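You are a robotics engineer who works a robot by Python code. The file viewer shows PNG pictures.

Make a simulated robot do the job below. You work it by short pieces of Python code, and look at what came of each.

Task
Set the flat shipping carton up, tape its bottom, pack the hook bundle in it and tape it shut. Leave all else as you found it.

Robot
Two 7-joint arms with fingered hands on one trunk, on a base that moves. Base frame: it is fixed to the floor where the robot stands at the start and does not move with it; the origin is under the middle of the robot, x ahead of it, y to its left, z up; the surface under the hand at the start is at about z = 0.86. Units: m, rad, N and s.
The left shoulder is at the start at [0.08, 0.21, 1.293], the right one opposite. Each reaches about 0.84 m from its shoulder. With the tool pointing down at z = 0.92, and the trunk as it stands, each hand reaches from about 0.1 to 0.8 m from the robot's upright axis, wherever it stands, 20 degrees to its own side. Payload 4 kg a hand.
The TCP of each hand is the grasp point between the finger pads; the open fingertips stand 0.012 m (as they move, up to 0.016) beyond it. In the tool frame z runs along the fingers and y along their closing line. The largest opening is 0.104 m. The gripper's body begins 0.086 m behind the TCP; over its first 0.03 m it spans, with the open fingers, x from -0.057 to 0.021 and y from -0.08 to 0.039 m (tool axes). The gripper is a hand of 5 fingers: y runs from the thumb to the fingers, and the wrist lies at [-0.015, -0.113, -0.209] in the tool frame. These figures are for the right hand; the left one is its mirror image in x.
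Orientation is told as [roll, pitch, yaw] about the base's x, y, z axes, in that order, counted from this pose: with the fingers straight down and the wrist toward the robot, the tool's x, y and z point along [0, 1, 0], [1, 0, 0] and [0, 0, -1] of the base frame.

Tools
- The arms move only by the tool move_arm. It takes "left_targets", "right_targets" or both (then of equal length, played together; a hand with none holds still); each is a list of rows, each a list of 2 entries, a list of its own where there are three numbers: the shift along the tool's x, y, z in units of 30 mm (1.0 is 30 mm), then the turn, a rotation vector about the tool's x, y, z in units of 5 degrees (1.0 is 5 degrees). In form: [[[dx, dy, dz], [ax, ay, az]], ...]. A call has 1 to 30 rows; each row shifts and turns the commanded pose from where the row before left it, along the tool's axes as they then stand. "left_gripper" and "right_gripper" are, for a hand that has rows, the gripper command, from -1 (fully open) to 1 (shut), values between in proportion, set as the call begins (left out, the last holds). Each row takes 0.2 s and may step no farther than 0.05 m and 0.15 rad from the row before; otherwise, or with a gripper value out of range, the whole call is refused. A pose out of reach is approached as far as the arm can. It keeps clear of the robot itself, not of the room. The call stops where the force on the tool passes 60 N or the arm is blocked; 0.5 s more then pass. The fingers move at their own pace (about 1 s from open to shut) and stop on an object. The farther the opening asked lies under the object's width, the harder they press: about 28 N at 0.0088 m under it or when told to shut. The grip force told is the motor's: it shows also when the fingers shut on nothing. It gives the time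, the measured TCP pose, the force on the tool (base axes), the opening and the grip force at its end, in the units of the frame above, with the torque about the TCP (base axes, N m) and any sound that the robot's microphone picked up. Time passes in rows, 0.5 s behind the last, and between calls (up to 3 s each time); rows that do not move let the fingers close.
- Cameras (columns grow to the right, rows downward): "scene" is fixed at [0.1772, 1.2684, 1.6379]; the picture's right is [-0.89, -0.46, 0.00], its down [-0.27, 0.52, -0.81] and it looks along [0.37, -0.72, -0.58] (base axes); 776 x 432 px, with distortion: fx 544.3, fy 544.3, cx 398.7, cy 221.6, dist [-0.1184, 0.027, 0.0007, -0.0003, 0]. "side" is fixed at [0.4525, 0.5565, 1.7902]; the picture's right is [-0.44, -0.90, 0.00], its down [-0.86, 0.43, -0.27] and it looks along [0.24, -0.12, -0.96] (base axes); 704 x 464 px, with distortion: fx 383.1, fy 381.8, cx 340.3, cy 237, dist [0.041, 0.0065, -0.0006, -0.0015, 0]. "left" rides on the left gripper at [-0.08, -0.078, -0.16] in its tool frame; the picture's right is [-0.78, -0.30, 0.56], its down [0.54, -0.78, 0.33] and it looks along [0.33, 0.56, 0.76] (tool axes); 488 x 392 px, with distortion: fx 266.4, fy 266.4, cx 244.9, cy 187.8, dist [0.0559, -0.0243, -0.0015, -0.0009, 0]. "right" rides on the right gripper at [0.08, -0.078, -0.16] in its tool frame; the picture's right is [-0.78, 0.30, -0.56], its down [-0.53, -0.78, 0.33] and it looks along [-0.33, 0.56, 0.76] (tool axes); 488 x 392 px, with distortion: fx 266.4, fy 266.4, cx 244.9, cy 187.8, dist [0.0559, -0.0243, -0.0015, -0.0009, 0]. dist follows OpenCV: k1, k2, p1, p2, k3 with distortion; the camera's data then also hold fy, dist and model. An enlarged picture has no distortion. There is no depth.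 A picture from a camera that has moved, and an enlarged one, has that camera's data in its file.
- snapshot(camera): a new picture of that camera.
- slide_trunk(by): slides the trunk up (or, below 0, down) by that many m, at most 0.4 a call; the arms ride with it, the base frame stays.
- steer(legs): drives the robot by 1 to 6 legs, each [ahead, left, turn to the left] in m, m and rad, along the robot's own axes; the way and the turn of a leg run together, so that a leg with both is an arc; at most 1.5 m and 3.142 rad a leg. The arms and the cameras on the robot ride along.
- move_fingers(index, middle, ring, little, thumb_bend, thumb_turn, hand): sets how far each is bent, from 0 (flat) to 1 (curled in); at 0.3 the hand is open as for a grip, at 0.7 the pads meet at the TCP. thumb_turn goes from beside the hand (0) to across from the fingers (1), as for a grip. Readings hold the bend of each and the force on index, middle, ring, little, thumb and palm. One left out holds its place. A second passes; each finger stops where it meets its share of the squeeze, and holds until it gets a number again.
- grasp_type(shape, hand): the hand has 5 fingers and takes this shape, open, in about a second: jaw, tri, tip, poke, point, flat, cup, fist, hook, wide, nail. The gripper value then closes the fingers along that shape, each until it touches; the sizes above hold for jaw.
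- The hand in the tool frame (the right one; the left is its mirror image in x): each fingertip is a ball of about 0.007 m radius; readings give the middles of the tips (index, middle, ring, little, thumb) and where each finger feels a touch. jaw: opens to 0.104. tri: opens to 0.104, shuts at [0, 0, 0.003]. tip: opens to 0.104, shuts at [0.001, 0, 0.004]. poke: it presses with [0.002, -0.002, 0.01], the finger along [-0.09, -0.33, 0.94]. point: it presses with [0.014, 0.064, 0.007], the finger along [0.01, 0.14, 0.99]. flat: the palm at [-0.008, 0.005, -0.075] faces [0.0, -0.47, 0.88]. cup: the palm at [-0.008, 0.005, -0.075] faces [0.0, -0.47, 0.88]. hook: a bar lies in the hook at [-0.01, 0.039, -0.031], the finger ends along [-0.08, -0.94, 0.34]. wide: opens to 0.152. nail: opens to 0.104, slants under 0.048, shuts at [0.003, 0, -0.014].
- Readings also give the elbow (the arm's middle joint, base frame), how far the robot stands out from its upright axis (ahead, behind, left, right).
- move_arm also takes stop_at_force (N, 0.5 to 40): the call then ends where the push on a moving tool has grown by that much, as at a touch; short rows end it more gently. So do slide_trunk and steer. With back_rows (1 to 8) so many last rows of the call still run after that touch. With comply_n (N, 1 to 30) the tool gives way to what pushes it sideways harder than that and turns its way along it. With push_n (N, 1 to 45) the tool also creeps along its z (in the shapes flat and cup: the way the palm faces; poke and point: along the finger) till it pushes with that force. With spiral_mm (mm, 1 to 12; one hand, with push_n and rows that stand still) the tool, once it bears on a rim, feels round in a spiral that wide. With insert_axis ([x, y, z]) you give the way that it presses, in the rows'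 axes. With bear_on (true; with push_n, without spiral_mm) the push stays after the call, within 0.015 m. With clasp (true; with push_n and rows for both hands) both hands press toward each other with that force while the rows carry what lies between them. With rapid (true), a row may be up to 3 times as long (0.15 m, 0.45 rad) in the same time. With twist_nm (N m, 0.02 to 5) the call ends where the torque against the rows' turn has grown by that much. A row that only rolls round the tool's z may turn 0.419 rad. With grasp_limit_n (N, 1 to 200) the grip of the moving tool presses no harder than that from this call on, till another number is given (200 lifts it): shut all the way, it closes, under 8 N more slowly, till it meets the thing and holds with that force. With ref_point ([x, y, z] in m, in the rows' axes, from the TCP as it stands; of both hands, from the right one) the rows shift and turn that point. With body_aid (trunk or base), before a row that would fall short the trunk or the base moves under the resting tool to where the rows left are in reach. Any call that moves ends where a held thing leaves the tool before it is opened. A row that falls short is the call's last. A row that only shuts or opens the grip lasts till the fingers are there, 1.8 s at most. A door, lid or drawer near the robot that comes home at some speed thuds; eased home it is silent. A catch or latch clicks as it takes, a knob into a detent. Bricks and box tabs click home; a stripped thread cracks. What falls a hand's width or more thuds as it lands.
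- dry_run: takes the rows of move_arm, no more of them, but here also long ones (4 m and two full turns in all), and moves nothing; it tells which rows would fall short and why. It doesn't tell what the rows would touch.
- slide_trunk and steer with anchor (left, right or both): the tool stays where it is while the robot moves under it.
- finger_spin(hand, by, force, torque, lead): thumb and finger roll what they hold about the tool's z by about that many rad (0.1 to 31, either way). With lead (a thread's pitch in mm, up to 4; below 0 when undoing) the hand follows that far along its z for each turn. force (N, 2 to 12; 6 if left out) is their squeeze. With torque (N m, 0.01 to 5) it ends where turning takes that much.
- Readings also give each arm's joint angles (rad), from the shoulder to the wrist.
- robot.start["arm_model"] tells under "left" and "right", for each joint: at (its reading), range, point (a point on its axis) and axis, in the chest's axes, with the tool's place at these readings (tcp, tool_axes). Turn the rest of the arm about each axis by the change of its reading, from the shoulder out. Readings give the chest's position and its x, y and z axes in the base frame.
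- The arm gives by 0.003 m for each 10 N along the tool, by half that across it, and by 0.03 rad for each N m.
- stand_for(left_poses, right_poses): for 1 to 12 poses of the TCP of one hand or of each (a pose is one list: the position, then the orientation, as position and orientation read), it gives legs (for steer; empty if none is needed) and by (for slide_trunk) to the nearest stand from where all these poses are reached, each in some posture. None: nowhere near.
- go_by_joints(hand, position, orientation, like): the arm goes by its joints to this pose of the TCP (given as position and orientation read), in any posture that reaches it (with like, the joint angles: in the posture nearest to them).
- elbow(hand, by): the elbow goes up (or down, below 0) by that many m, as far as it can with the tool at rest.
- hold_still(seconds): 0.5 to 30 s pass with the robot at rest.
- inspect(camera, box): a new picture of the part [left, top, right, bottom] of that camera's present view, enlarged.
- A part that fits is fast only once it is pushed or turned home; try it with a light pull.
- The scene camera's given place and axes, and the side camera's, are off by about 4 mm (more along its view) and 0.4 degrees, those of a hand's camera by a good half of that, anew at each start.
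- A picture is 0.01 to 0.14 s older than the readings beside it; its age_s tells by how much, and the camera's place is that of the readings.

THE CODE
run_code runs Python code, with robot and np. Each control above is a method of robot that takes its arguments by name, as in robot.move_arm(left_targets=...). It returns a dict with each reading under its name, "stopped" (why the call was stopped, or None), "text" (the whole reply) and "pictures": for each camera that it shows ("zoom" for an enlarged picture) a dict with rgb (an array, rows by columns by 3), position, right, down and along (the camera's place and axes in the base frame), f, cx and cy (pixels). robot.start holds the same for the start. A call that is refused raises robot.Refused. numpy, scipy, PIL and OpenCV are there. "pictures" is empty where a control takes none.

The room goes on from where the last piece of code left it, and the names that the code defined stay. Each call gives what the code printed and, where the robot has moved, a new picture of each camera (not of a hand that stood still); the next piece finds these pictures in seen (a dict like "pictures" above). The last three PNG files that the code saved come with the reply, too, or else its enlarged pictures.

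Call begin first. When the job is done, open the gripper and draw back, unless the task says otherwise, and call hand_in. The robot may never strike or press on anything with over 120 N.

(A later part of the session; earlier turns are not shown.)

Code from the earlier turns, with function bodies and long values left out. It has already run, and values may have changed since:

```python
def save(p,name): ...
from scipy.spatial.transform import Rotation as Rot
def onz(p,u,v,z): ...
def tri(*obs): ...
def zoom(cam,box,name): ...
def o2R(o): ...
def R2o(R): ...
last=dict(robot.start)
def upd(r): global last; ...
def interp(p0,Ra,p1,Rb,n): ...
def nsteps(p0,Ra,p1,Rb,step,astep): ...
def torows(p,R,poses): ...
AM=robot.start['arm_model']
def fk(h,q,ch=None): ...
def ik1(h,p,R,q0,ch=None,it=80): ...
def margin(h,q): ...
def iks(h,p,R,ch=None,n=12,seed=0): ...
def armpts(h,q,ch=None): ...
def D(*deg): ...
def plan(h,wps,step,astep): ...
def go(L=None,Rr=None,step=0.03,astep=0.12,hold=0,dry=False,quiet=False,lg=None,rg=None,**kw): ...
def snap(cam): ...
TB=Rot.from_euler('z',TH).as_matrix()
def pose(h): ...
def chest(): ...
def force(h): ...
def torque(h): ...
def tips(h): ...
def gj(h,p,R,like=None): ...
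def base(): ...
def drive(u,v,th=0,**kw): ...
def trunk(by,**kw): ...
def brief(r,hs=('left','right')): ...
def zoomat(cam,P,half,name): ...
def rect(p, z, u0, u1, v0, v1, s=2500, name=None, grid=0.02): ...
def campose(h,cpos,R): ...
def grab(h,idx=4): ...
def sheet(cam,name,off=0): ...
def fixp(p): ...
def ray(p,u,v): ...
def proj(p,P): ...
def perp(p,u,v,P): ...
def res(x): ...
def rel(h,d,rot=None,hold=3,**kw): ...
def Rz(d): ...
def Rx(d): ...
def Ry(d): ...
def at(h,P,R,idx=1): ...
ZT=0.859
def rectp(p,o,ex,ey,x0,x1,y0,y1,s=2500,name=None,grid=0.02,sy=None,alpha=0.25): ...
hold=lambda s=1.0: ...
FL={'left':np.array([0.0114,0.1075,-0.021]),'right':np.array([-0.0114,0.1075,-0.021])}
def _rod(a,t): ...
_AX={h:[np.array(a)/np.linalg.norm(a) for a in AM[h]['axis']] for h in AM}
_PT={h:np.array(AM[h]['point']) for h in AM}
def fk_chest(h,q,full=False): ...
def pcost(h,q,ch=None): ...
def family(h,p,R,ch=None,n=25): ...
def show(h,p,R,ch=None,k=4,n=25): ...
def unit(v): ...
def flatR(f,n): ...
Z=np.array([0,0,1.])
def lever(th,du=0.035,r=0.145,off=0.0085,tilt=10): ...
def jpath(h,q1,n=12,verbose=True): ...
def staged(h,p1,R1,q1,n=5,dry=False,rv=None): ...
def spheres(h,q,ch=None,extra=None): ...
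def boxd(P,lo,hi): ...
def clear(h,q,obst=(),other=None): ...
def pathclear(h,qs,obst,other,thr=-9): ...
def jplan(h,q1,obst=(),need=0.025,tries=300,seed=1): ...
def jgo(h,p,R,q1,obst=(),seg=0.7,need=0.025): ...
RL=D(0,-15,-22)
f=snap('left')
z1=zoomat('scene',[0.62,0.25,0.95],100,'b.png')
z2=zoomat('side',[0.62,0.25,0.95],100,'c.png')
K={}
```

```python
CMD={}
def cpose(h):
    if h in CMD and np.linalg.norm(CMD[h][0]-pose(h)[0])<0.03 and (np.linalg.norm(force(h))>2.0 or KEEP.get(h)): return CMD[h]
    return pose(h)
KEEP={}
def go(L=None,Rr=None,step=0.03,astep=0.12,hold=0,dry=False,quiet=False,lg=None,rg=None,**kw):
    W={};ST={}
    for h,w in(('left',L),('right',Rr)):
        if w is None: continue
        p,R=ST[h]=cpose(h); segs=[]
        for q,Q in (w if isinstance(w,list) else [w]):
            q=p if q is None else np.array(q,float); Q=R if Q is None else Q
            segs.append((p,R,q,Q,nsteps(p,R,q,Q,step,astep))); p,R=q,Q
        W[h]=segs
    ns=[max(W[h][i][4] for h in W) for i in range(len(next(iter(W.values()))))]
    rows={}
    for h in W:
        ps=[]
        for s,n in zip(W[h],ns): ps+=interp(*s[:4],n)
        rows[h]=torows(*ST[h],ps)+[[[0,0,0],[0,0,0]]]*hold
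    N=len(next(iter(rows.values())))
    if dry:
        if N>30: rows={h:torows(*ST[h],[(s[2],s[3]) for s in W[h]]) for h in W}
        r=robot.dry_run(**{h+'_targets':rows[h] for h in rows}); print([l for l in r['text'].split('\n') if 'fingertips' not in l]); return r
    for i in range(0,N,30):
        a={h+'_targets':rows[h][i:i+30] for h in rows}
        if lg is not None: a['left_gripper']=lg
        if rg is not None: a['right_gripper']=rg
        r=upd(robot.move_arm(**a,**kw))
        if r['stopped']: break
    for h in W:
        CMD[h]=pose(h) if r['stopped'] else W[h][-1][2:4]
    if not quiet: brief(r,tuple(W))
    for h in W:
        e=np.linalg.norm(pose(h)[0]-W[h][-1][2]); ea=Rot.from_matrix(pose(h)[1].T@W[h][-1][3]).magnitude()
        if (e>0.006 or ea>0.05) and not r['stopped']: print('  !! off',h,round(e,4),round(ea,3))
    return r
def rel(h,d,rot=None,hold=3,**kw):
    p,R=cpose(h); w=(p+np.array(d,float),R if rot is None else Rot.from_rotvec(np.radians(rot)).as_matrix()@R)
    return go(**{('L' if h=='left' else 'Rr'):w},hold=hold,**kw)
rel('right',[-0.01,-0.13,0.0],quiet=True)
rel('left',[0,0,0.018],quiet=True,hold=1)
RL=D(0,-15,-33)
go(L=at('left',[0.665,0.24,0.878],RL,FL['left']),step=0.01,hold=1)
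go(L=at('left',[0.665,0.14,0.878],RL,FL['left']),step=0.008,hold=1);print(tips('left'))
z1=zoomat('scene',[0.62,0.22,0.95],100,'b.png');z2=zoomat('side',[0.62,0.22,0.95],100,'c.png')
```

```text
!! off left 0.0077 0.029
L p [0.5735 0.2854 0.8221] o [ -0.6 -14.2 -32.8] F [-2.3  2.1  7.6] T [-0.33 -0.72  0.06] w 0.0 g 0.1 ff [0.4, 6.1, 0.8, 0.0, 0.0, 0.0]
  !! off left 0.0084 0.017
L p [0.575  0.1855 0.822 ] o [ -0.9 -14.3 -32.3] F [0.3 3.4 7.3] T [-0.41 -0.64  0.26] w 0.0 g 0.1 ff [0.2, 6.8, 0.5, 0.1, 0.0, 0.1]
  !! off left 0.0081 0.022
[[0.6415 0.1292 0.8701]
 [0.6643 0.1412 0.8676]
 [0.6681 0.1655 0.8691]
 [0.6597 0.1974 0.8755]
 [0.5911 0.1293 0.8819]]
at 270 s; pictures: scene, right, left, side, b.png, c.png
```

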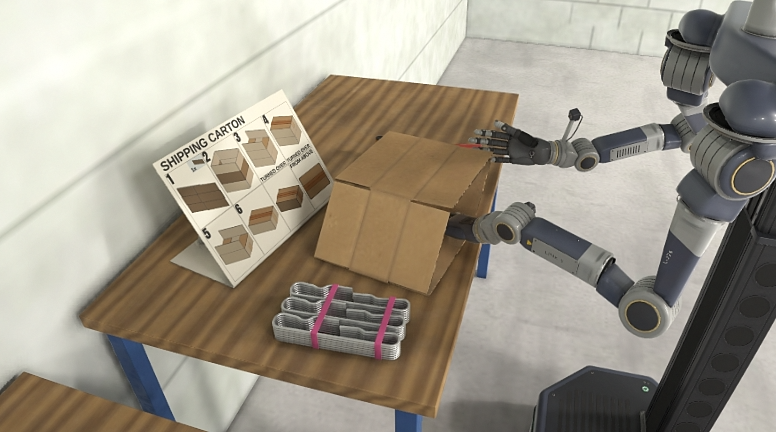

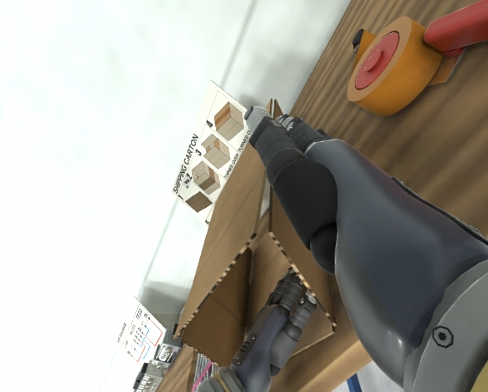

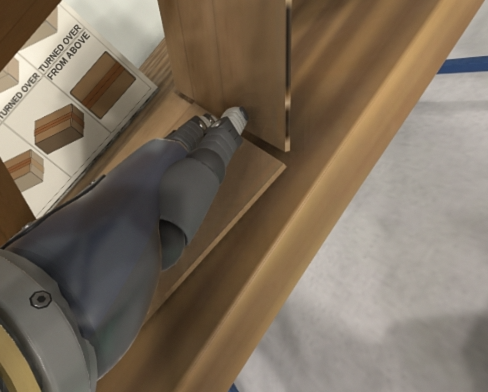

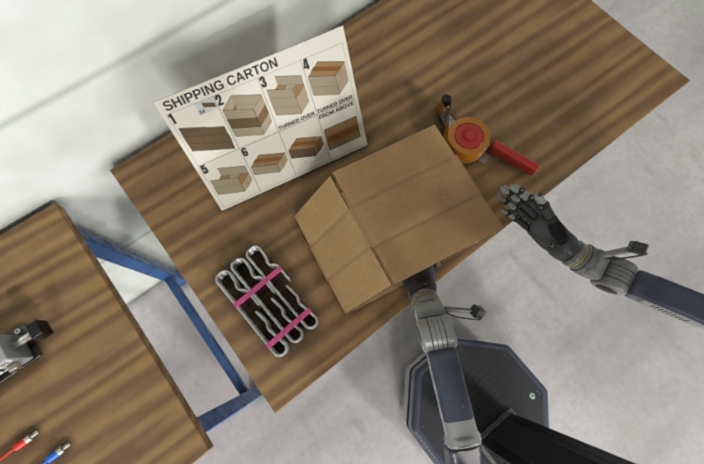

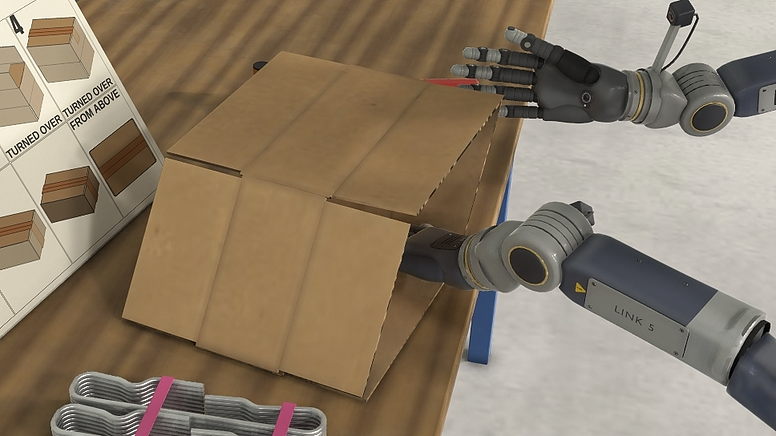

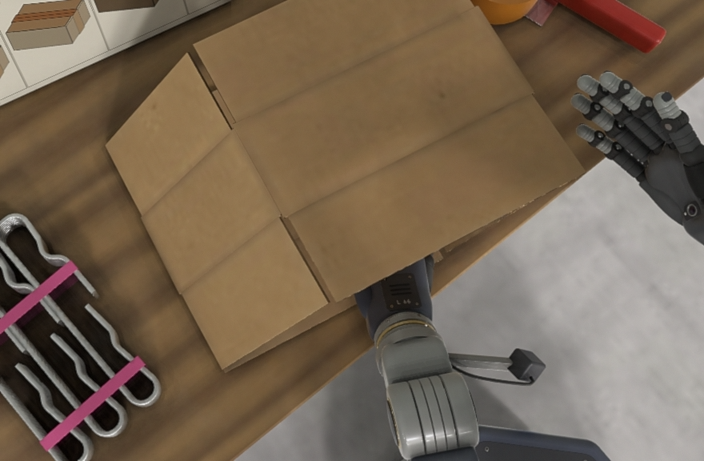

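```python
for k,a,b in [('Cr',(428,80),(535,95)),('Dw',(242,175),(233,128)),('Dr',(328,199),(284,218)),('Awo',(122,318),(106,146)),('Aro',(363,399),(224,369)),('Aw',(195,344),(141,217)),('Ar',(277,372),(180,294)),('CDflapC',(503,96),(584,174)),('CDflapD',(416,214),(333,302)),('Dwo',(167,153),(194,45))]:
    K[k],e=tri((z1,*a),(z2,*b));print(k,K[k],e)
eu=unit((K['Awo']-K['Aro'])*[1,1,0]);el=np.cross(Z,eu);Br=K['Ar']-0.273*el;Br[2]=ZT
print(eu,Br,np.degrees(np.arctan2(K['Dr'][2]-0.861,-(K['Dr']-K['Ar'])@el)))
go(Rr=[lever(52,du=0.0,tilt=8,r=0.152),lever(55,du=0.025,tilt=8,r=0.152)],step=0.015,hold=1)
for th in[75,90,105,114,121]:
    r=go(Rr=lever(th,du=0.025,tilt=10,r=0.152),step=0.008,astep=0.06,hold=3,quiet=True)
    print(th,r['stopped'],force('right').round(1),last['right_finger forces'],force('left').round(1),last['left_finger forces'])
    if np.linalg.norm(force('right'))>6: break
print(last['right_joint angles'])
save(snap('left'),'a.png')
go(Rr=[lever(100,du=0.025,tilt=10,r=0.152),lever(85,du=0.025,tilt=10,r=0.152),lever(70,du=0.025,tilt=10,r=0.152)],step=0.01,hold=3)
z1=zoomat('scene',[0.65,0.25,0.95],100,'b.png');z2=zoomat('side',[0.65,0.25,0.97],100,'c.png')
```

```text
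Cr [0.6147 0.0175 1.0145] [0.0029, 0.0029]
Dw [0.762  0.2637 1.0076] [0.0, 0.0]
Dr [0.6654 0.2803 1.0065] [0.001, 0.001]
Awo [0.869  0.3537 0.8654] [0.0, 0.0]
Aro [0.597  0.3988 0.8619] [0.0, 0.0]
Aw [0.7804 0.3711 0.865 ] [0.0004, 0.0004]
Ar [0.6874 0.3881 0.8649] [0.0003, 0.0003]
CDflapC [0.5277 0.0362 1.0167] [0.0009, 0.0009]
CDflapD [0.5759 0.2958 1.0159] [0.0008, 0.0008]
Dwo [0.8535 0.2404 1.0048] [0.0002, 0.0002]
[ 0.9865 -0.1635  0.    ] [0.6427 0.1188 0.859 ] 52.946855326377296
R p [0.5639 0.0753 1.0204] o [123.5  11.3 -26. ] F [ 1.2 -0.7 -0.5] T [-0.01  0.   -0.03] w 0.0002 g 0.0 ff [0.0, 0.1, 0.0, 0.0, 0.1, 0.1]
75 None [ 0.8 -1.   0. ] [0.0, 0.6, 0.1, 0.1, 0.1, 0.0] [2.4 3.9 7.2] [0.0, 7.1, 0.0, 0.0, 1.6, 0.1]
90 None [ 1.  -2.6  0.3] [0.0, 1.4, 0.2, 0.0, 0.0, 0.0] [1.4 4.2 8. ] [0.0, 7.3, 0.0, 0.0, 3.8, 0.1]
105 None [ 0.3 -1.6 -0.4] [0.1, 0.3, 0.2, 0.0, 0.9, 0.0] [0.5 2.8 8.3] [0.0, 7.6, 0.0, 0.1, 5.0, 0.0]
114 None [-0.6 -1.3  2.1] [0.0, 0.0, 0.1, 0.1, 1.8, 0.1] [-1.4  2.   7.4] [0.0, 7.2, 1.6, 0.0, 5.5, 0.0]
121 None [ 0.5 -1.7  0.8] [0.0, 0.2, 0.2, 0.0, 0.6, 0.0] [1.5 0.8 5.1] [0.3, 8.1, 0.4, 0.1, 4.1, 0.1]
[-1.573, 0.391, 1.326, 1.667, -0.021, -0.51, 0.737]
R p [0.5715 0.1159 1.0281] o [108.7   5.9 -26.5] F [ 0.8 -1.  -0.8] T [-0.01  0.01  0.  ] w 0.0002 g 0.0 ff [0.0, 0.0, 0.0, 0.1, 0.0, 0.0]
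at 288 s; pictures: scene, right, side, a.png, b.png, c.png
```

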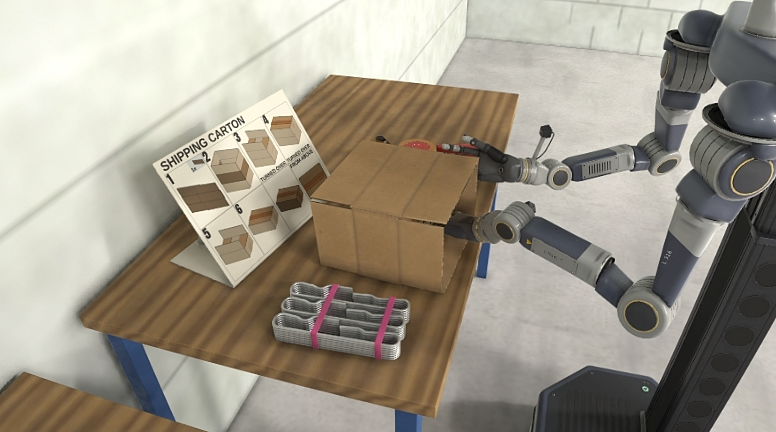

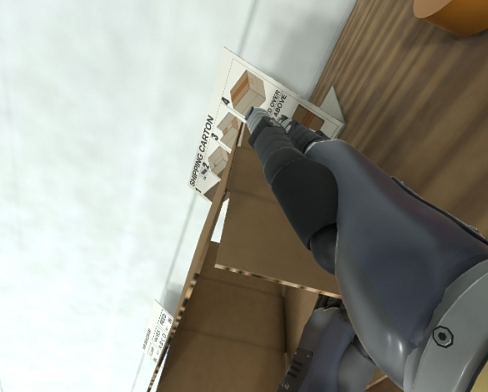

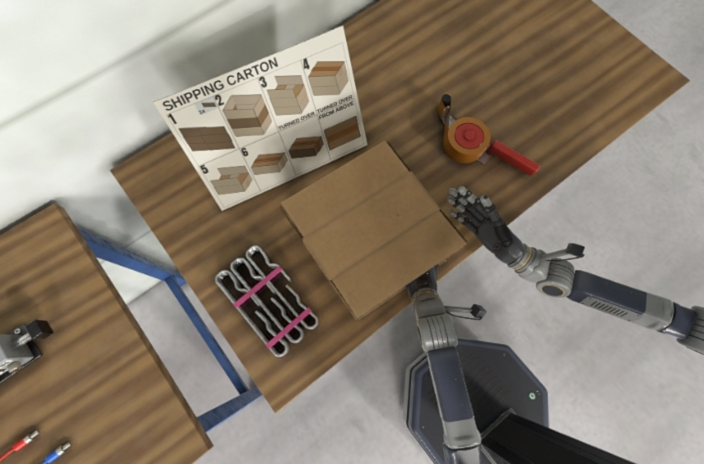

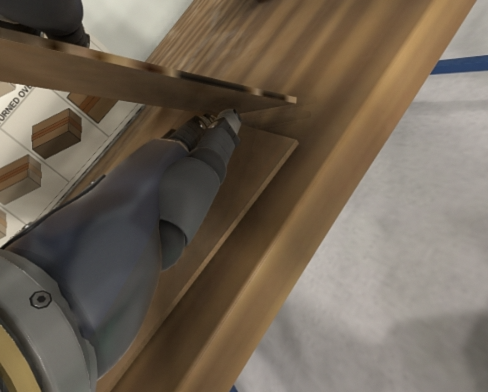

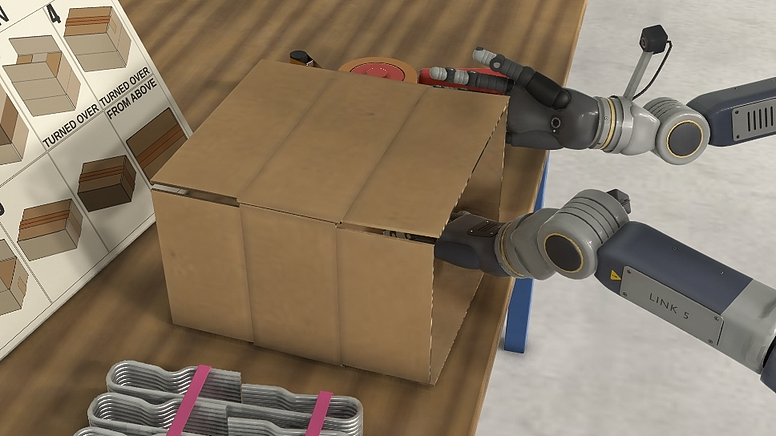

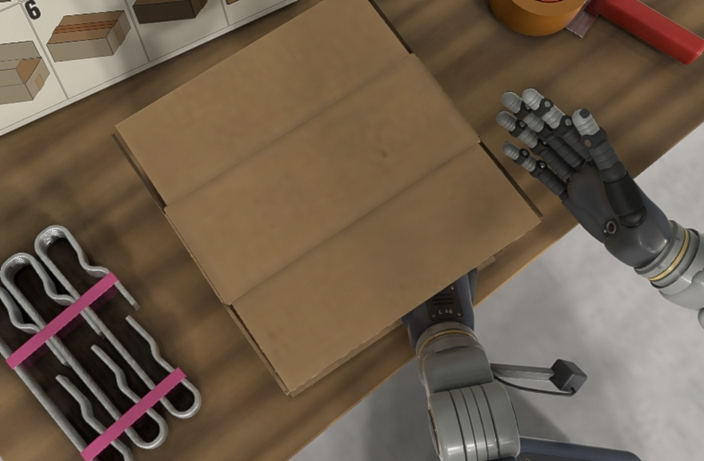

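```python
for k,a,b in [('Cw',(346,72),(416,53)),('Cr',(425,84),(480,141)),('Dw',(240,204),(165,208)),('Dr',(339,224),(228,305)),('CDflapC',(509,97),(537,216)),('CDflapD',(440,237),(292,390)),('Dwo',(150,180),(115,126))]:
    K[k],e=tri((z1,*a),(z2,*b));print(k,K[k],e)
for k,a in [('Awo',(172,322)),('Aw',(253,341)),('Ar',(341,364)),('Aro',(429,383))]:
    K[k]=onz(z1,*a,0.861);print(k,K[k])
eu=unit((K['Awo']-K['Aro'])*[1,1,0]);el=np.cross(Z,eu)
print(eu,np.degrees(np.arctan2(K['Dr'][2]-0.861,-(K['Dr']-K['Ar'])@el)))
```

```text
Cw [0.7364 0.1137 1.0417] [0.0031, 0.0031]
Cr [0.6393 0.1274 1.0478] [0.0021, 0.0021]
Dw [0.759  0.3874 1.0399] [0.002, 0.002]
Dr [0.6586 0.3961 1.0424] [0.001, 0.001]
CDflapC [0.5522 0.134  1.0493] [0.0022, 0.0022]
CDflapD [0.5676 0.3971 1.0473] [0.0001, 0.0001]
Dwo [0.8501 0.3787 1.0435] [0.0001, 0.0001]
Awo [0.8485 0.368  0.861 ]
Aw [0.7573 0.3727 0.861 ]
Ar [0.6614 0.381  0.861 ]
Aro [0.5712 0.3833 0.861 ]
[ 0.9985 -0.0549  0.    ] 94.72635886127185
at 288 s; pictures: none, as the robot has not moved
```

```python
rel('right',[-0.0,-0.04,0.0],quiet=True,hold=0)
rel('left',[0,0.003,0.035],step=0.008,hold=1)
p,R=pose('left')
go(L=[(p+[0,0.06,0.01],None),(p+[-0.20,0.14,0.03],None)])
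rel('right',[-0.15,-0.03,0.0],quiet=True,hold=0)
def frame(y,z):
    z=unit(z); y=unit(np.array(y,float)-z*(z@np.array(y,float))); return np.stack([np.cross(y,z),y,z],1)
U=np.array([1.,0,0]);V=np.array([0,1.,0])
for ch in(chest(),):
  for h,v,sg in(('left',0.388,-1),('right',0.115,1)):
    for p,a in(([0.49,v,0.95],15),([0.60,v,0.95],15),([0.60,v-0.03,1.12],55),([0.66,v-0.07,1.11],90)):
        print(h,p,a);show(h,p,Ry(a)@frame(sg*V,U),ch,k=2)
print(last['left_joint angles'],last['right_joint angles'])
```

```text
L p [0.5744 0.1852 0.8511] o [ -0.9 -12.5 -33. ] F [ 0.2 -0.  -0.3] T [-0.03  0.02 -0.01] w 0.0 g 0.1 ff [0.1, 0.1, 0.1, 0.1, 0.2, 0.0]
  !! off left 0.014 0.047
STOPPED: stopped in row 11 (left hand): the arm was blocked (arm near the robot's body); the commanded pose is now the measured one
L p [0.3911 0.3182 0.8781] o [ -0.9 -12.7 -33.1] F [-0.2  1.1  0. ] T [ 0.05 -0.03 -0.01] w 0.0 g 0.1 ff [0.0, 0.0, 0.0, 0.0, 0.1, 0.0]
stops so far 1
left [0.49, 0.388, 0.95] 15
[-0.42 -0.41  0.72  1.93 -1.6   0.94  0.38] cost 0.38 elbow [0.   0.43 0.98] wrist [0.29 0.5  1.02]
[-1.25 -0.98  0.85  1.93 -0.46  0.26 -0.3 ] cost 0.70 elbow [0.03 0.63 1.1 ] wrist [0.29 0.5  1.02]
left [0.6, 0.388, 0.95] 15
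[ 1.44  0.92 -1.94  1.65 -0.59  0.24 -0.01] cost 0.24 elbow [0.14 0.63 1.08] wrist [0.4  0.5  1.02]
[ 1.53  0.23 -1.33  1.65 -1.73  0.89  0.5 ] cost 0.46 elbow [0.11 0.46 0.96] wrist [0.4  0.5  1.02]
left [0.6, 0.358, 1.12] 55
[ 0.55  0.93 -0.46  1.65  1.11 -1.7  -1.3 ] cost 0.38 elbow [0.32 0.52 1.06] wrist [0.49 0.47 1.3 ]
[ 1.04  1.83 -1.65  1.65 -0.91  0.69  1.73] cost 0.50 elbow [0.25 0.65 1.33] wrist [0.49 0.47 1.3 ]
left [0.66, 0.318, 1.11] 90
[ 0.39  1.79 -1.86  0.67 -0.58  1.43  1.77] cost 0.44 elbow [0.39 0.52 1.33] wrist [0.67 0.43 1.32]
[ 0.26  1.41 -0.62  0.67 -1.81  1.8   1.91] cost 0.88 elbow [0.41 0.48 1.19] wrist [0.68 0.43 1.32]
right [0.49, 0.115, 0.95] 15
[-1.2  -0.55  0.62  2.01  0.41 -0.19 -1.52] cost 0.14 elbow [ 0.06 -0.18  1.01] wrist [0.29 0.   1.02]
[-1.07 -0.51  0.56  2.01  0.69 -0.23 -1.85] cost 0.21 elbow [ 0.04 -0.16  1.  ] wrist [0.29 0.   1.02]
right [0.6, 0.115, 0.95] 15
[ 1.08  0.8  -1.93  1.71 -0.51 -0.19 -0.12] cost 0.20 elbow [ 0.21 -0.23  1.05] wrist [0.4  0.   1.02]
[ 0.5   0.01 -0.61  1.71 -2.14  0.65  0.72] cost 0.93 elbow [ 0.11 -0.03  0.95] wrist [0.4  0.   1.02]
right [0.6, 0.085, 1.12] 55
[ 0.45  0.97 -0.62  1.69 -2.09  1.57  2.04] cost 0.47 elbow [ 0.34 -0.14  1.07] wrist [ 0.49 -0.03  1.3 ]
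[ 0.17  0.87 -0.23  1.69 -2.32  1.77  1.89] cost 1.06 elbow [ 0.34 -0.07  1.04] wrist [ 0.49 -0.03  1.3 ]
right [0.66, 0.045, 1.11] 90
[ 0.4   1.79 -1.86  0.67 -0.58  1.43  1.77] cost 0.45 elbow [ 0.39 -0.16  1.33] wrist [ 0.67 -0.07  1.32]
[ 0.27  1.41 -0.62  0.67 -1.82  1.8   1.91] cost 0.89 elbow [ 0.41 -0.12  1.19] wrist [ 0.67 -0.07  1.32]
[0.459, -0.469, -0.175, 2.178, 0.628, -1.189, -0.979] [-1.033, -0.878, 0.426, 1.913, 0.63, 0.675, 1.611]
at 295 s; pictures: scene, right, left, side
```

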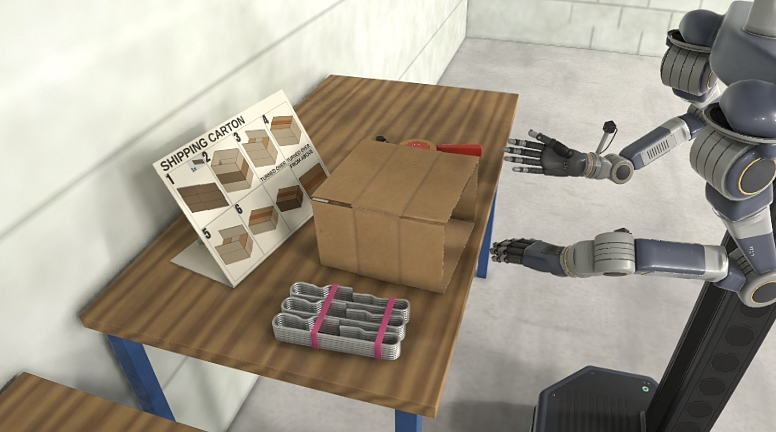

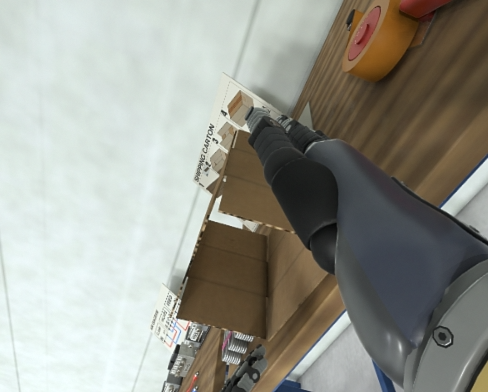

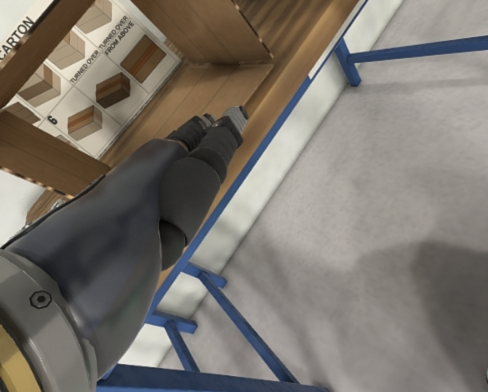

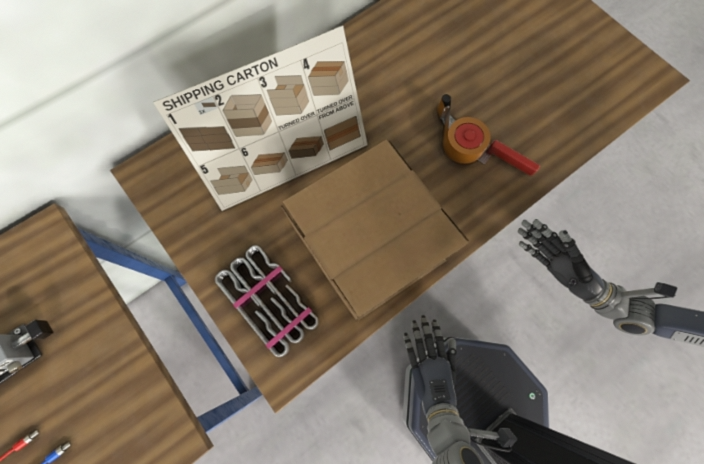

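```python
def _sp1(a,p,q):
    p=p-a*(a@p);q=q-a*(a@q); return np.arctan2(a@np.cross(p,q),p@q)
def _dec(a1,a2,a3,R):
    q=R@a3;p=a3;c=a1@a2
    al=(c*(a2@p)-a1@q)/(c*c-1);be=(c*(a1@q)-a2@p)/(c*c-1);n=np.cross(a1,a2)
    g=np.sqrt(max(0,(1-al*al-be*be-2*al*be*c)/(n@n)));out=[]
    for s in(1,-1):
        z=al*a1+be*a2+s*g*n;t2=_sp1(a2,p,z);t1=_sp1(a1,z,q)
        R3=(_rod(a1,t1)@_rod(a2,t2)).T@R;out.append((t1,t2,_sp1(a3,a2,R3@a2)))
    return out
wrap=lambda x:(x+np.pi)%(2*np.pi)-np.pi
def allik(h,p,R,ch=None,n=48):
    c,A=ch or chest(); p=A.T@(np.array(p)-c); R=A.T@R
    m=AM[h];ax=_AX[h];pt=_PT[h];q0=np.array(m['at']);rg=np.array(m['range']);T0=np.array(m['tool_axes']).T
    Sh=pt[1];W0=pt[5];Rt=R@T0.T;W=p+Rt@(W0-np.array(m['tcp']));d=np.linalg.norm(W-Sh)
    g=np.linspace(rg[3,0],rg[3,1],60);ds=np.array([np.linalg.norm(pt[3]+_rod(ax[3],x-q0[3])@(W0-pt[3])-Sh) for x in g])
    i0=ds.argmax()
    if d>ds[i0] or d<ds[-1]: return []
    q4=np.interp(-d,-ds[i0:],g[i0:]);R4=_rod(ax[3],q4-q0[3]);w=unit(pt[3]+R4@(W0-pt[3])-Sh);t=unit(W-Sh)
    k=np.cross(w,t);Rb=_rod(unit(k),np.arctan2(np.linalg.norm(k),w@t)) if np.linalg.norm(k)>1e-9 else np.eye(3);out=[]
    for ps in np.linspace(-np.pi,np.pi,n,endpoint=False):
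        Rs=_rod(t,ps)@Rb
        for s in _dec(*ax[:3],Rs):
            qs=wrap(np.array(s)+q0[:3])
            if (qs<rg[:3,0]).any() or (qs>rg[:3,1]).any(): continue
            for wv in _dec(*ax[4:],(Rs@R4).T@Rt):
                qw=wrap(np.array(wv)+q0[4:])
                if (qw<rg[4:,0]).any() or (qw>rg[4:,1]).any(): continue
                out.append(np.r_[qs,q4,qw])
    return out
def family(h,p,R,ch=None,n=48): return sorted(allik(h,p,R,ch,48),key=lambda q:pcost(h,q))
def dp(h,poses,ch=None,q0=None,wm=1.0,verbose=True):
    F=[np.array(allik(h,p,R,ch)) for p,R in poses]
    if any(len(f)==0 for f in F): print('unreachable',[len(f) for f in F]); return None
    c=np.array([pcost(h,q) for q in F[0]])+(0 if q0 is None else 3*((F[0]-q0)**2).sum(1)); bp=[]
    for a,b in zip(F[:-1],F[1:]):
        M=c[:,None]+wm*((a[:,None]-b[None])**2).sum(2); bp.append(M.argmin(0)); c=M.min(0)+np.array([pcost(h,q) for q in b])
    i=c.argmin(); tot=c[i]; idx=[i]
    for b in bp[::-1]: idx.append(b[idx[-1]])
    Q=[f[i] for f,i in zip(F,idx[::-1])]
    if verbose:
        print(h,'total',round(tot,2))
        for q in Q: print('  ',q.round(2),'m %.2f'%margin(h,q),'elbow',armpts(h,q,ch)[3].round(2))
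    return Q
def CH(u,v,z,th=0): return np.array([u,v,z]),Rz(th)
ch=CH(0.09,0.21,1.33)
PL={}
for h,v,sg in(('left',0.388,-1),('right',0.115,1)):
    PL[h]=[(np.array(p),Ry(a)@frame(sg*V,U)) for p,a in(([0.50,v,0.95],0),([0.60,v,0.95],0),([0.60,v,1.05],22),([0.61,v-0.03,1.12],45),([0.63,v-0.06,1.14],68),([0.65,v-0.07,1.11],90))]
    dp(h,PL[h],ch)
```

```text
left total 13.26
   [ 0.31 -0.41  0.14  1.58 -1.32  1.15 -0.44] m 0.74 elbow [0.04 0.37 1.06]
   [ 1.06 -0.14 -0.58  1.38 -1.5   1.12 -0.34] m 0.81 elbow [0.13 0.37 1.04]
   [ 1.6  -0.02 -1.27  1.89 -2.08  1.18  0.74] m 0.26 elbow [0.15 0.41 1.03]
   [ 0.95  0.7  -1.01  1.91 -2.07  1.27  1.77] m 0.66 elbow [0.26 0.58 1.09]
   [ 0.66  1.07 -0.93  1.56 -1.82  1.46  2.08] m 0.55 elbow [0.36 0.59 1.18]
   [ 0.44  1.21 -0.93  1.05 -1.64  1.61  2.06] m 0.40 elbow [0.41 0.55 1.21]
right total 11.56
   [-1.12 -0.61  0.4   1.62  0.27  0.51 -1.58] m 0.54 elbow [ 0.08 -0.17  1.1 ]
   [-1.59 -0.49  0.92  1.42  0.18  0.43 -1.36] m 0.28 elbow [ 0.15 -0.15  1.07]
   [-0.48 -0.06  0.45  1.93  0.86 -0.88 -2.17] m 0.63 elbow [ 0.13 -0.01  1.03]
   [ 0.27  0.45 -0.21  1.92  0.76 -1.57 -1.56] m 0.44 elbow [ 0.28 -0.03  1.05]
   [ 0.54  0.91 -0.58  1.54  1.14 -1.71 -1.21] m 0.30 elbow [ 0.36 -0.13  1.13]
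   [ 0.47  1.15 -0.74  1.03  1.37 -1.76 -1.19] m 0.25 elbow [ 0.4  -0.13  1.19]
at 295 s; pictures: none, as the robot has not moved
```

```python
def claspose(h,c,a,half=0.1385,tilt=4,yaw=0,fwd=0.012):
    sg=1 if h=='left' else -1; Q=Rz(yaw)@Ry(a); n=-sg*V
    f=U*np.cos(np.radians(tilt))+n*np.sin(np.radians(tilt))
    return at(h,np.array(c)+Q@(sg*V*(half+0.007)+U*fwd),Q@flatR(f,n),FL[h])
for ch in(CH(0.08,0.21,1.30),CH(0.12,0.21,1.36)):
  for h in('left','right'):
    PL[h]=[claspose(h,c,a) for c,a in(([0.53,0.25,0.95],0),([0.71,0.25,0.95],0),([0.68,0.24,1.02],22),([0.66,0.22,1.05],45),([0.65,0.2,1.04],68),([0.65,0.19,1.0],90))]
    dp(h,PL[h],ch)
```

```text
left total 9.62
   [-0.18 -0.55  0.28  1.66  2.25 -0.75 -0.67] m 0.60 elbow [-0.01  0.44  1.05]
   [ 0.26  0.05 -0.07  1.27  1.85 -0.74 -0.37] m 1.01 elbow [0.15 0.42 1.  ]
   [ 0.42  0.07 -0.26  1.83  0.86 -0.95  0.93] m 0.74 elbow [0.16 0.43 1.  ]
   [ 0.57  0.49 -0.59  1.89  0.71 -1.44  1.67] m 0.57 elbow [0.26 0.5  1.03]
   [ 0.57  0.91 -0.82  1.6   1.04 -1.59  2.06] m 0.42 elbow [0.34 0.56 1.11]
   [ 0.43  1.15 -0.94  1.1   1.34 -1.64  2.08] m 0.37 elbow [0.39 0.55 1.17]
right total 11.12
   [-0.06 -0.55 -0.06  1.68 -0.8   0.57  2.25] m 0.61 elbow [-0.02 -0.01  1.05]
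   [ 1.18  0.27 -1.62  1.29 -0.22  0.32  2.05] m 0.68 elbow [ 0.17 -0.08  1.01]
   [ 1.2   0.63 -1.72  1.84  0.4  -0.48  2.  ] m 0.67 elbow [ 0.2  -0.18  1.06]
   [ 0.95  0.91 -1.33  1.89  0.91 -1.05  2.1 ] m 0.67 elbow [ 0.28 -0.2   1.11]
   [ 0.79  1.14 -1.17  1.59  1.32 -1.35  2.12] m 0.66 elbow [ 0.33 -0.21  1.17]
   [ 0.57  1.25 -1.16  1.09  1.55 -1.55  2.02] m 0.45 elbow [ 0.38 -0.17  1.2 ]
left total 11.37
   [-0.1  -0.57  0.23  1.45  2.37 -0.93 -0.89] m 0.49 elbow [0.02 0.43 1.12]
   [ 0.59 -0.02 -0.34  1.13  2.01 -0.85 -0.63] m 0.85 elbow [0.17 0.41 1.06]
   [ 0.42 -0.13 -0.19  1.8   1.   -0.87  0.64] m 0.77 elbow [0.14 0.4  1.07]
   [ 0.43  0.17 -0.36  1.96  0.61 -1.38  1.43] m 0.60 elbow [0.22 0.44 1.06]
   [ 0.49  0.57 -0.61  1.73  0.78 -1.67  1.89] m 0.34 elbow [0.32 0.5  1.1 ]
   [ 0.44  0.86 -0.78  1.27  1.07 -1.7   2.03] m 0.31 elbow [0.39 0.52 1.15]
right total 12.33
   [-0.06 -0.57 -0.07  1.46 -0.59  0.75  1.98] m 0.58 elbow [ 0.02 -0.01  1.12]
   [ 0.69 -0.05 -0.73  1.15 -0.87  0.63  2.29] m 0.71 elbow [0.17 0.01 1.06]
   [ 1.42  0.64 -2.07  1.81  0.   -0.29  2.35] m 0.45 elbow [ 0.21 -0.19  1.13]
   [ 1.17  0.87 -1.66  1.97  0.78 -0.86  2.15] m 0.60 elbow [ 0.27 -0.22  1.17]
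   [ 0.92  0.94 -1.29  1.73  1.17 -1.31  2.09] m 0.70 elbow [ 0.33 -0.2   1.18]
   [ 0.67  1.05 -1.17  1.26  1.4  -1.52  2.03] m 0.48 elbow [ 0.39 -0.17  1.2 ]
at 295 s; pictures: none, as the robot has not moved
```

```python
drive(0.04,0.23,0);trunk(0.03)
f=snap('side');rect(f,1.043,0.45,0.92,0.0,0.5,s=1600,name='a.png',grid=0.05)
cb=np.array([0.706,0.252,0.951]);yw=-3.5
pre={h:claspose(h,cb-Rz(yw)@[0.20,0,0],0,half=0.17,yaw=yw) for h in('left','right')}
for h in pre: print(h,last[h+'_joint angles']);show(h,*pre[h],k=5)
go(L=pre['left'],Rr=pre['right'],dry=True)
```

```text
base [0.0435 0.2344 0.005 ] None
chest [0.0422 0.2299 1.2831] None
left [0.457, -0.468, -0.173, 2.178, 0.628, -1.19, -0.977]
[-0.97 -0.72  0.66  1.65 -0.21  0.59  2.16] cost 0.29 elbow [-0.01  0.61  1.07] wrist [0.26 0.54 0.95]
[-0.85 -0.66  0.65  1.65 -0.43  0.62  2.33] cost 0.30 elbow [-0.02  0.58  1.06] wrist [0.26 0.54 0.95]
[-0.57 -0.55  0.61  1.65  2.34 -0.73 -0.56] cost 0.31 elbow [-0.03  0.52  1.04] wrist [0.26 0.54 0.95]
[-1.08 -0.78  0.65  1.65  0.03  0.58  1.99] cost 0.32 elbow [0.   0.63 1.08] wrist [0.26 0.54 0.95]
[-0.72 -0.61  0.64  1.65 -0.63  0.66  2.46] cost 0.34 elbow [-0.03  0.55  1.05] wrist [0.26 0.54 0.95]
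right [-1.035, -0.878, 0.428, 1.913, 0.627, 0.675, 1.614]
[-0.95 -0.67  0.31  1.76  0.57  0.47  1.25] cost 0.10 elbow [-0.   -0.14  1.06] wrist [0.22 0.02 0.95]
[-1.1  -0.7   0.35  1.76  0.8   0.54  1.09] cost 0.11 elbow [ 0.02 -0.16  1.07] wrist [0.22 0.02 0.95]
[-0.79 -0.64  0.27  1.76  0.3   0.43  1.46] cost 0.11 elbow [-0.02 -0.11  1.05] wrist [0.22 0.02 0.95]
[-1.24 -0.74  0.37  1.76  0.98  0.61  0.97] cost 0.15 elbow [ 0.04 -0.18  1.07] wrist [0.22 0.02 0.95]
[-0.62 -0.62  0.22  1.76 -0.01  0.41  1.7 ] cost 0.15 elbow [-0.04 -0.09  1.05] wrist [0.22 0.02 0.95]
['every row is in reach']
at 298 s; pictures: scene, right, left, side, a.png
```

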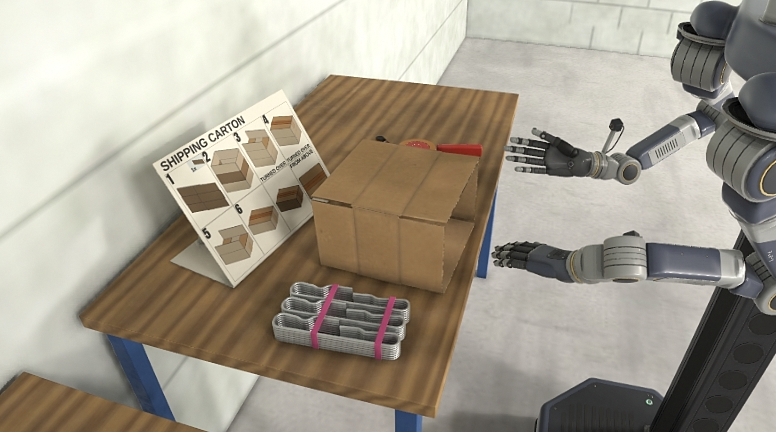

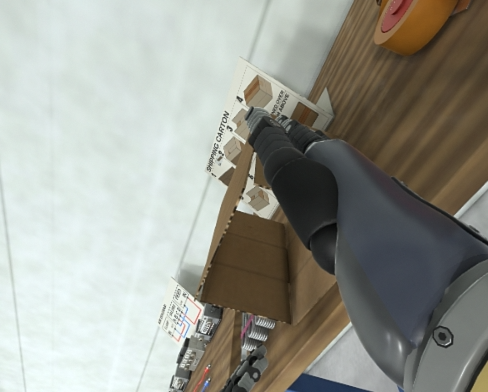

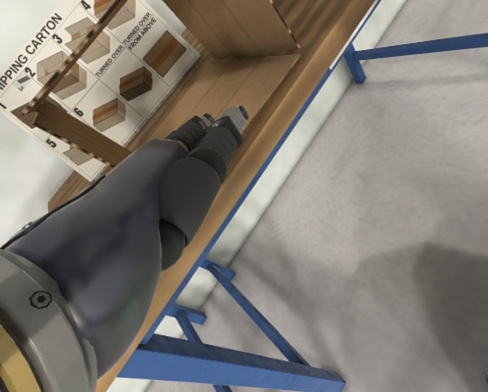

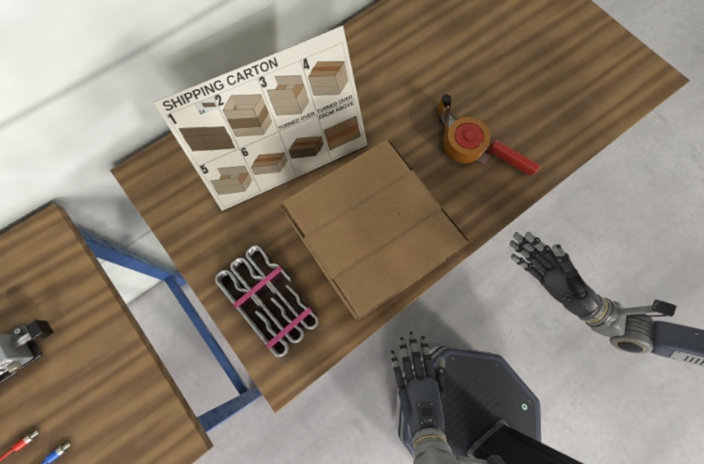

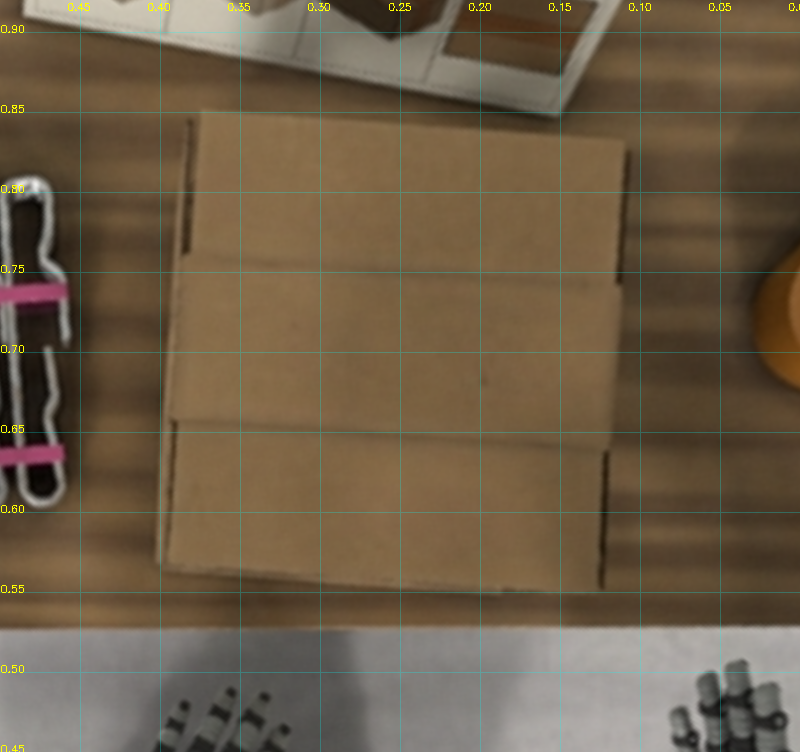

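```python
cb=np.array([0.702,0.248,0.951])
pre={h:claspose(h,cb-Rz(yw)@[0.21,0,0],0,half=0.165,yaw=yw) for h in('left','right')}
go(L=pre['left'],Rr=pre['right']);print(last['left_joint angles'],last['right_joint angles'])
cf=np.array([0.66,0.19,1.0])
def standpath(half):
    W={h:[] for h in('left','right')}
    for a,c,y in((0,cb+[0,0,0.03],yw),(15,cb+[-0.02,-0.01,0.065],yw),(35,cb+[-0.04,-0.02,0.10],-2),(55,cb+[-0.05,-0.04,0.10],-1),(75,cf+[0,0,0.04],0),(90,cf+[0,0,0.015],0)):
        for h in W: W[h].append(claspose(h,c,a,half=half,yaw=y))
    return W
W=standpath(0.136)
go(L=[claspose('left',cb,0,half=0.16,yaw=yw)]+W['left'],Rr=[claspose('right',cb,0,half=0.16,yaw=yw)]+W['right'],dry=True)
```

```text
L p [0.4212 0.3749 0.9633] o [-89.9   0.   20.8] F [-0.4 -0.4  0. ] T [-0.   -0.01  0.  ] w 0.0 g 0.1 ff [0.0, 0.0, 0.0, 0.0, 0.1, 0.0]
R p [0.4085 0.1555 0.9622] o [ 90.2  -0.2 -27.7] F [-0.  -0.6 -0.4] T [-0.01 -0.01  0.  ] w 0.0002 g 0.1 ff [0.0, 0.0, 0.1, 0.0, 0.1, 0.0]
stops so far 1
[0.764, -0.428, -0.073, 1.695, 1.635, -1.267, -0.319] [-0.89, -0.696, 0.257, 1.768, 0.532, 0.508, 1.262]
['right hand would fall short: row 14, 15, 16, 17, 18, 19, 20, 21, 22, 23, 24, 25 (row 14: joint 5, 7 at its end (1 is at the shoulder); short by 0.014 m and 0.087 rad; another posture of the arm reaches the last pose; with body_aid the robot looks for a place from which the rows are in reach)']
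at 301 s; pictures: scene, right, left, side
```

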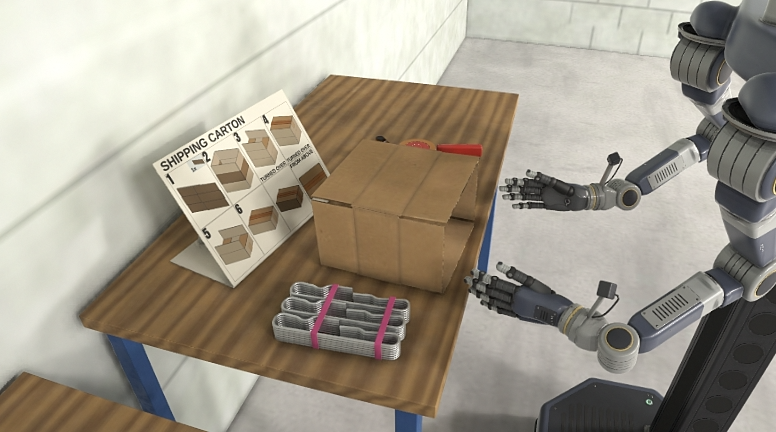

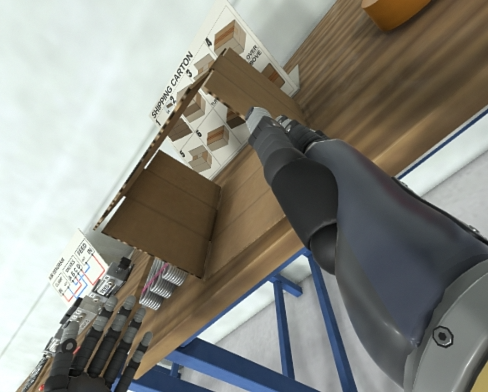

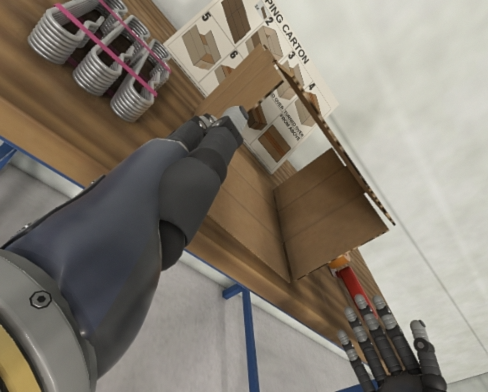

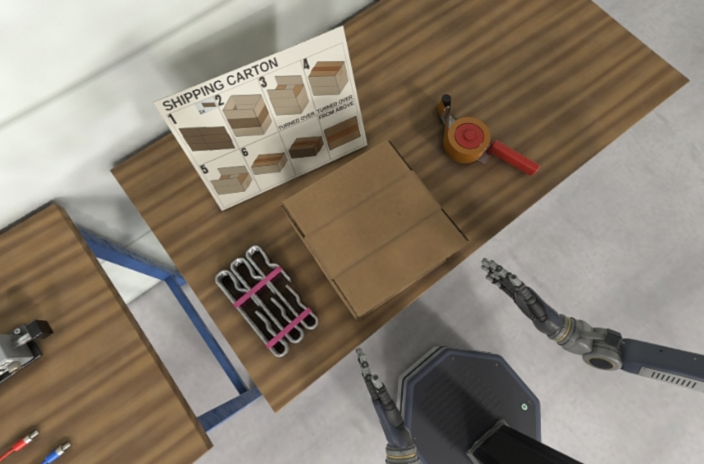

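```python
CART=[((0.55,0.10,0.85),(0.86,0.41,1.06))]
fam=allik('right',*pre['right']);tq=np.array([0.5,-0.43,0,1.75,1.7,-1.0,-0.3])
q=min(fam,key=lambda q:np.linalg.norm(q-tq));print(q.round(2),armpts('right',q)[3])
ok=jgo('right',*pre['right'],q,CART)
go(L=[claspose('left',cb,0,half=0.16,yaw=yw)]+W['left'],Rr=[claspose('right',cb,0,half=0.16,yaw=yw)]+W['right'],dry=True)
```

```text
[ 0.57 -0.66 -0.2   1.77  1.83 -0.89 -0.58] [-0.0503  0.1232  1.0577]
Traceback (most recent call last):
  File "code57", line 5, in <module>
    ok=jgo('right',*pre['right'],q,CART)
  File "code43", line 48, in jgo
    r=upd(robot.go_by_joints(hand=h,position=list(map(float,TB@pp)),orientation=list(map(float,R2o(TB@RR_))),like=[float(x) for x in q]))
          ~~~~~~~~~~~~~~~~~~^^^^^^^^^^^^^^^^^^^^^^^^^^^^^^^^^^^^^^^^^^^^^^^^^^^^^^^^^^^^^^^^^^^^^^^^^^^^^^^^^^^^^^^^^^^^^^^^^^^^^^^^^^^^
Refused: it found no way there; nothing moved
at 304 s; pictures: scene, right, side
```

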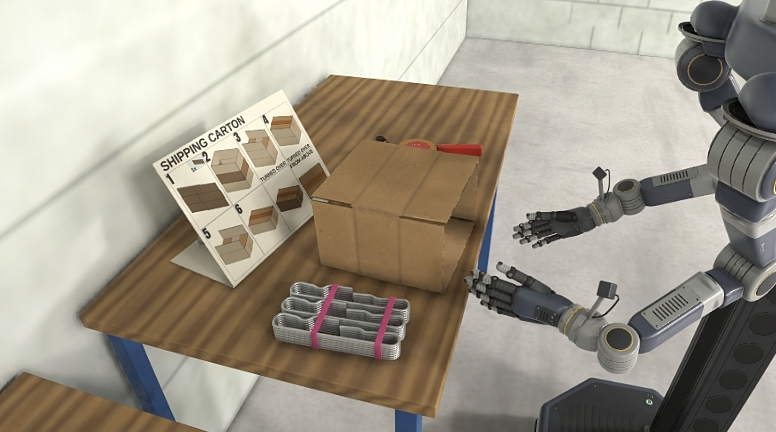

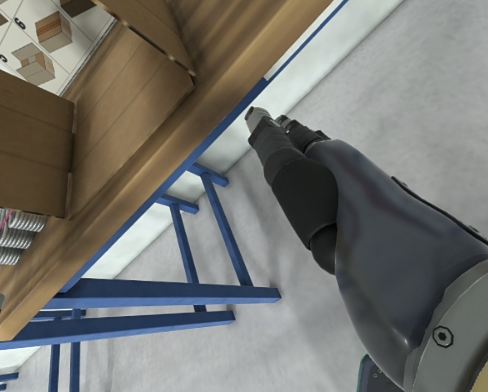

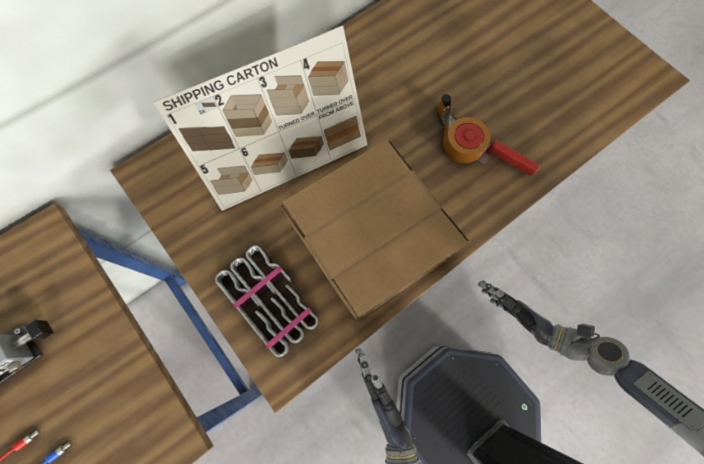

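```python
hold(0.5);print(last['right_joint angles'],TB.T@last['right_elbow']);brief({})
go(L=[pre['left'],claspose('left',cb,0,half=0.16,yaw=yw)]+W['left'],Rr=[pre['right'],claspose('right',cb,0,half=0.16,yaw=yw)]+W['right'],dry=True)
```

```text
[0.086, -0.677, -0.04, 1.77, 1.421, -0.424, 0.007] [-0.0834  0.0385  1.064 ]
L p [0.4208 0.3755 0.9625] o [-89.7  -0.2  20.7] F [-0.4  0.4  0.4] T [-0.01  0.01 -0.02] w 0.0 g 0.1 ff [0.0, 0.1, 0.1, 0.0, 0.0, 0.0]
R p [0.3764 0.1501 0.8502] o [ 70.5  20.8 -33. ] F [ 0.3 -0.3 -0.3] T [-0.   -0.01  0.01] w 0.0002 g 0.1 ff [0.0, 0.1, 0.0, 0.0, 0.0, 0.0]
['every row is in reach']
at 305 s; pictures: scene, side
```

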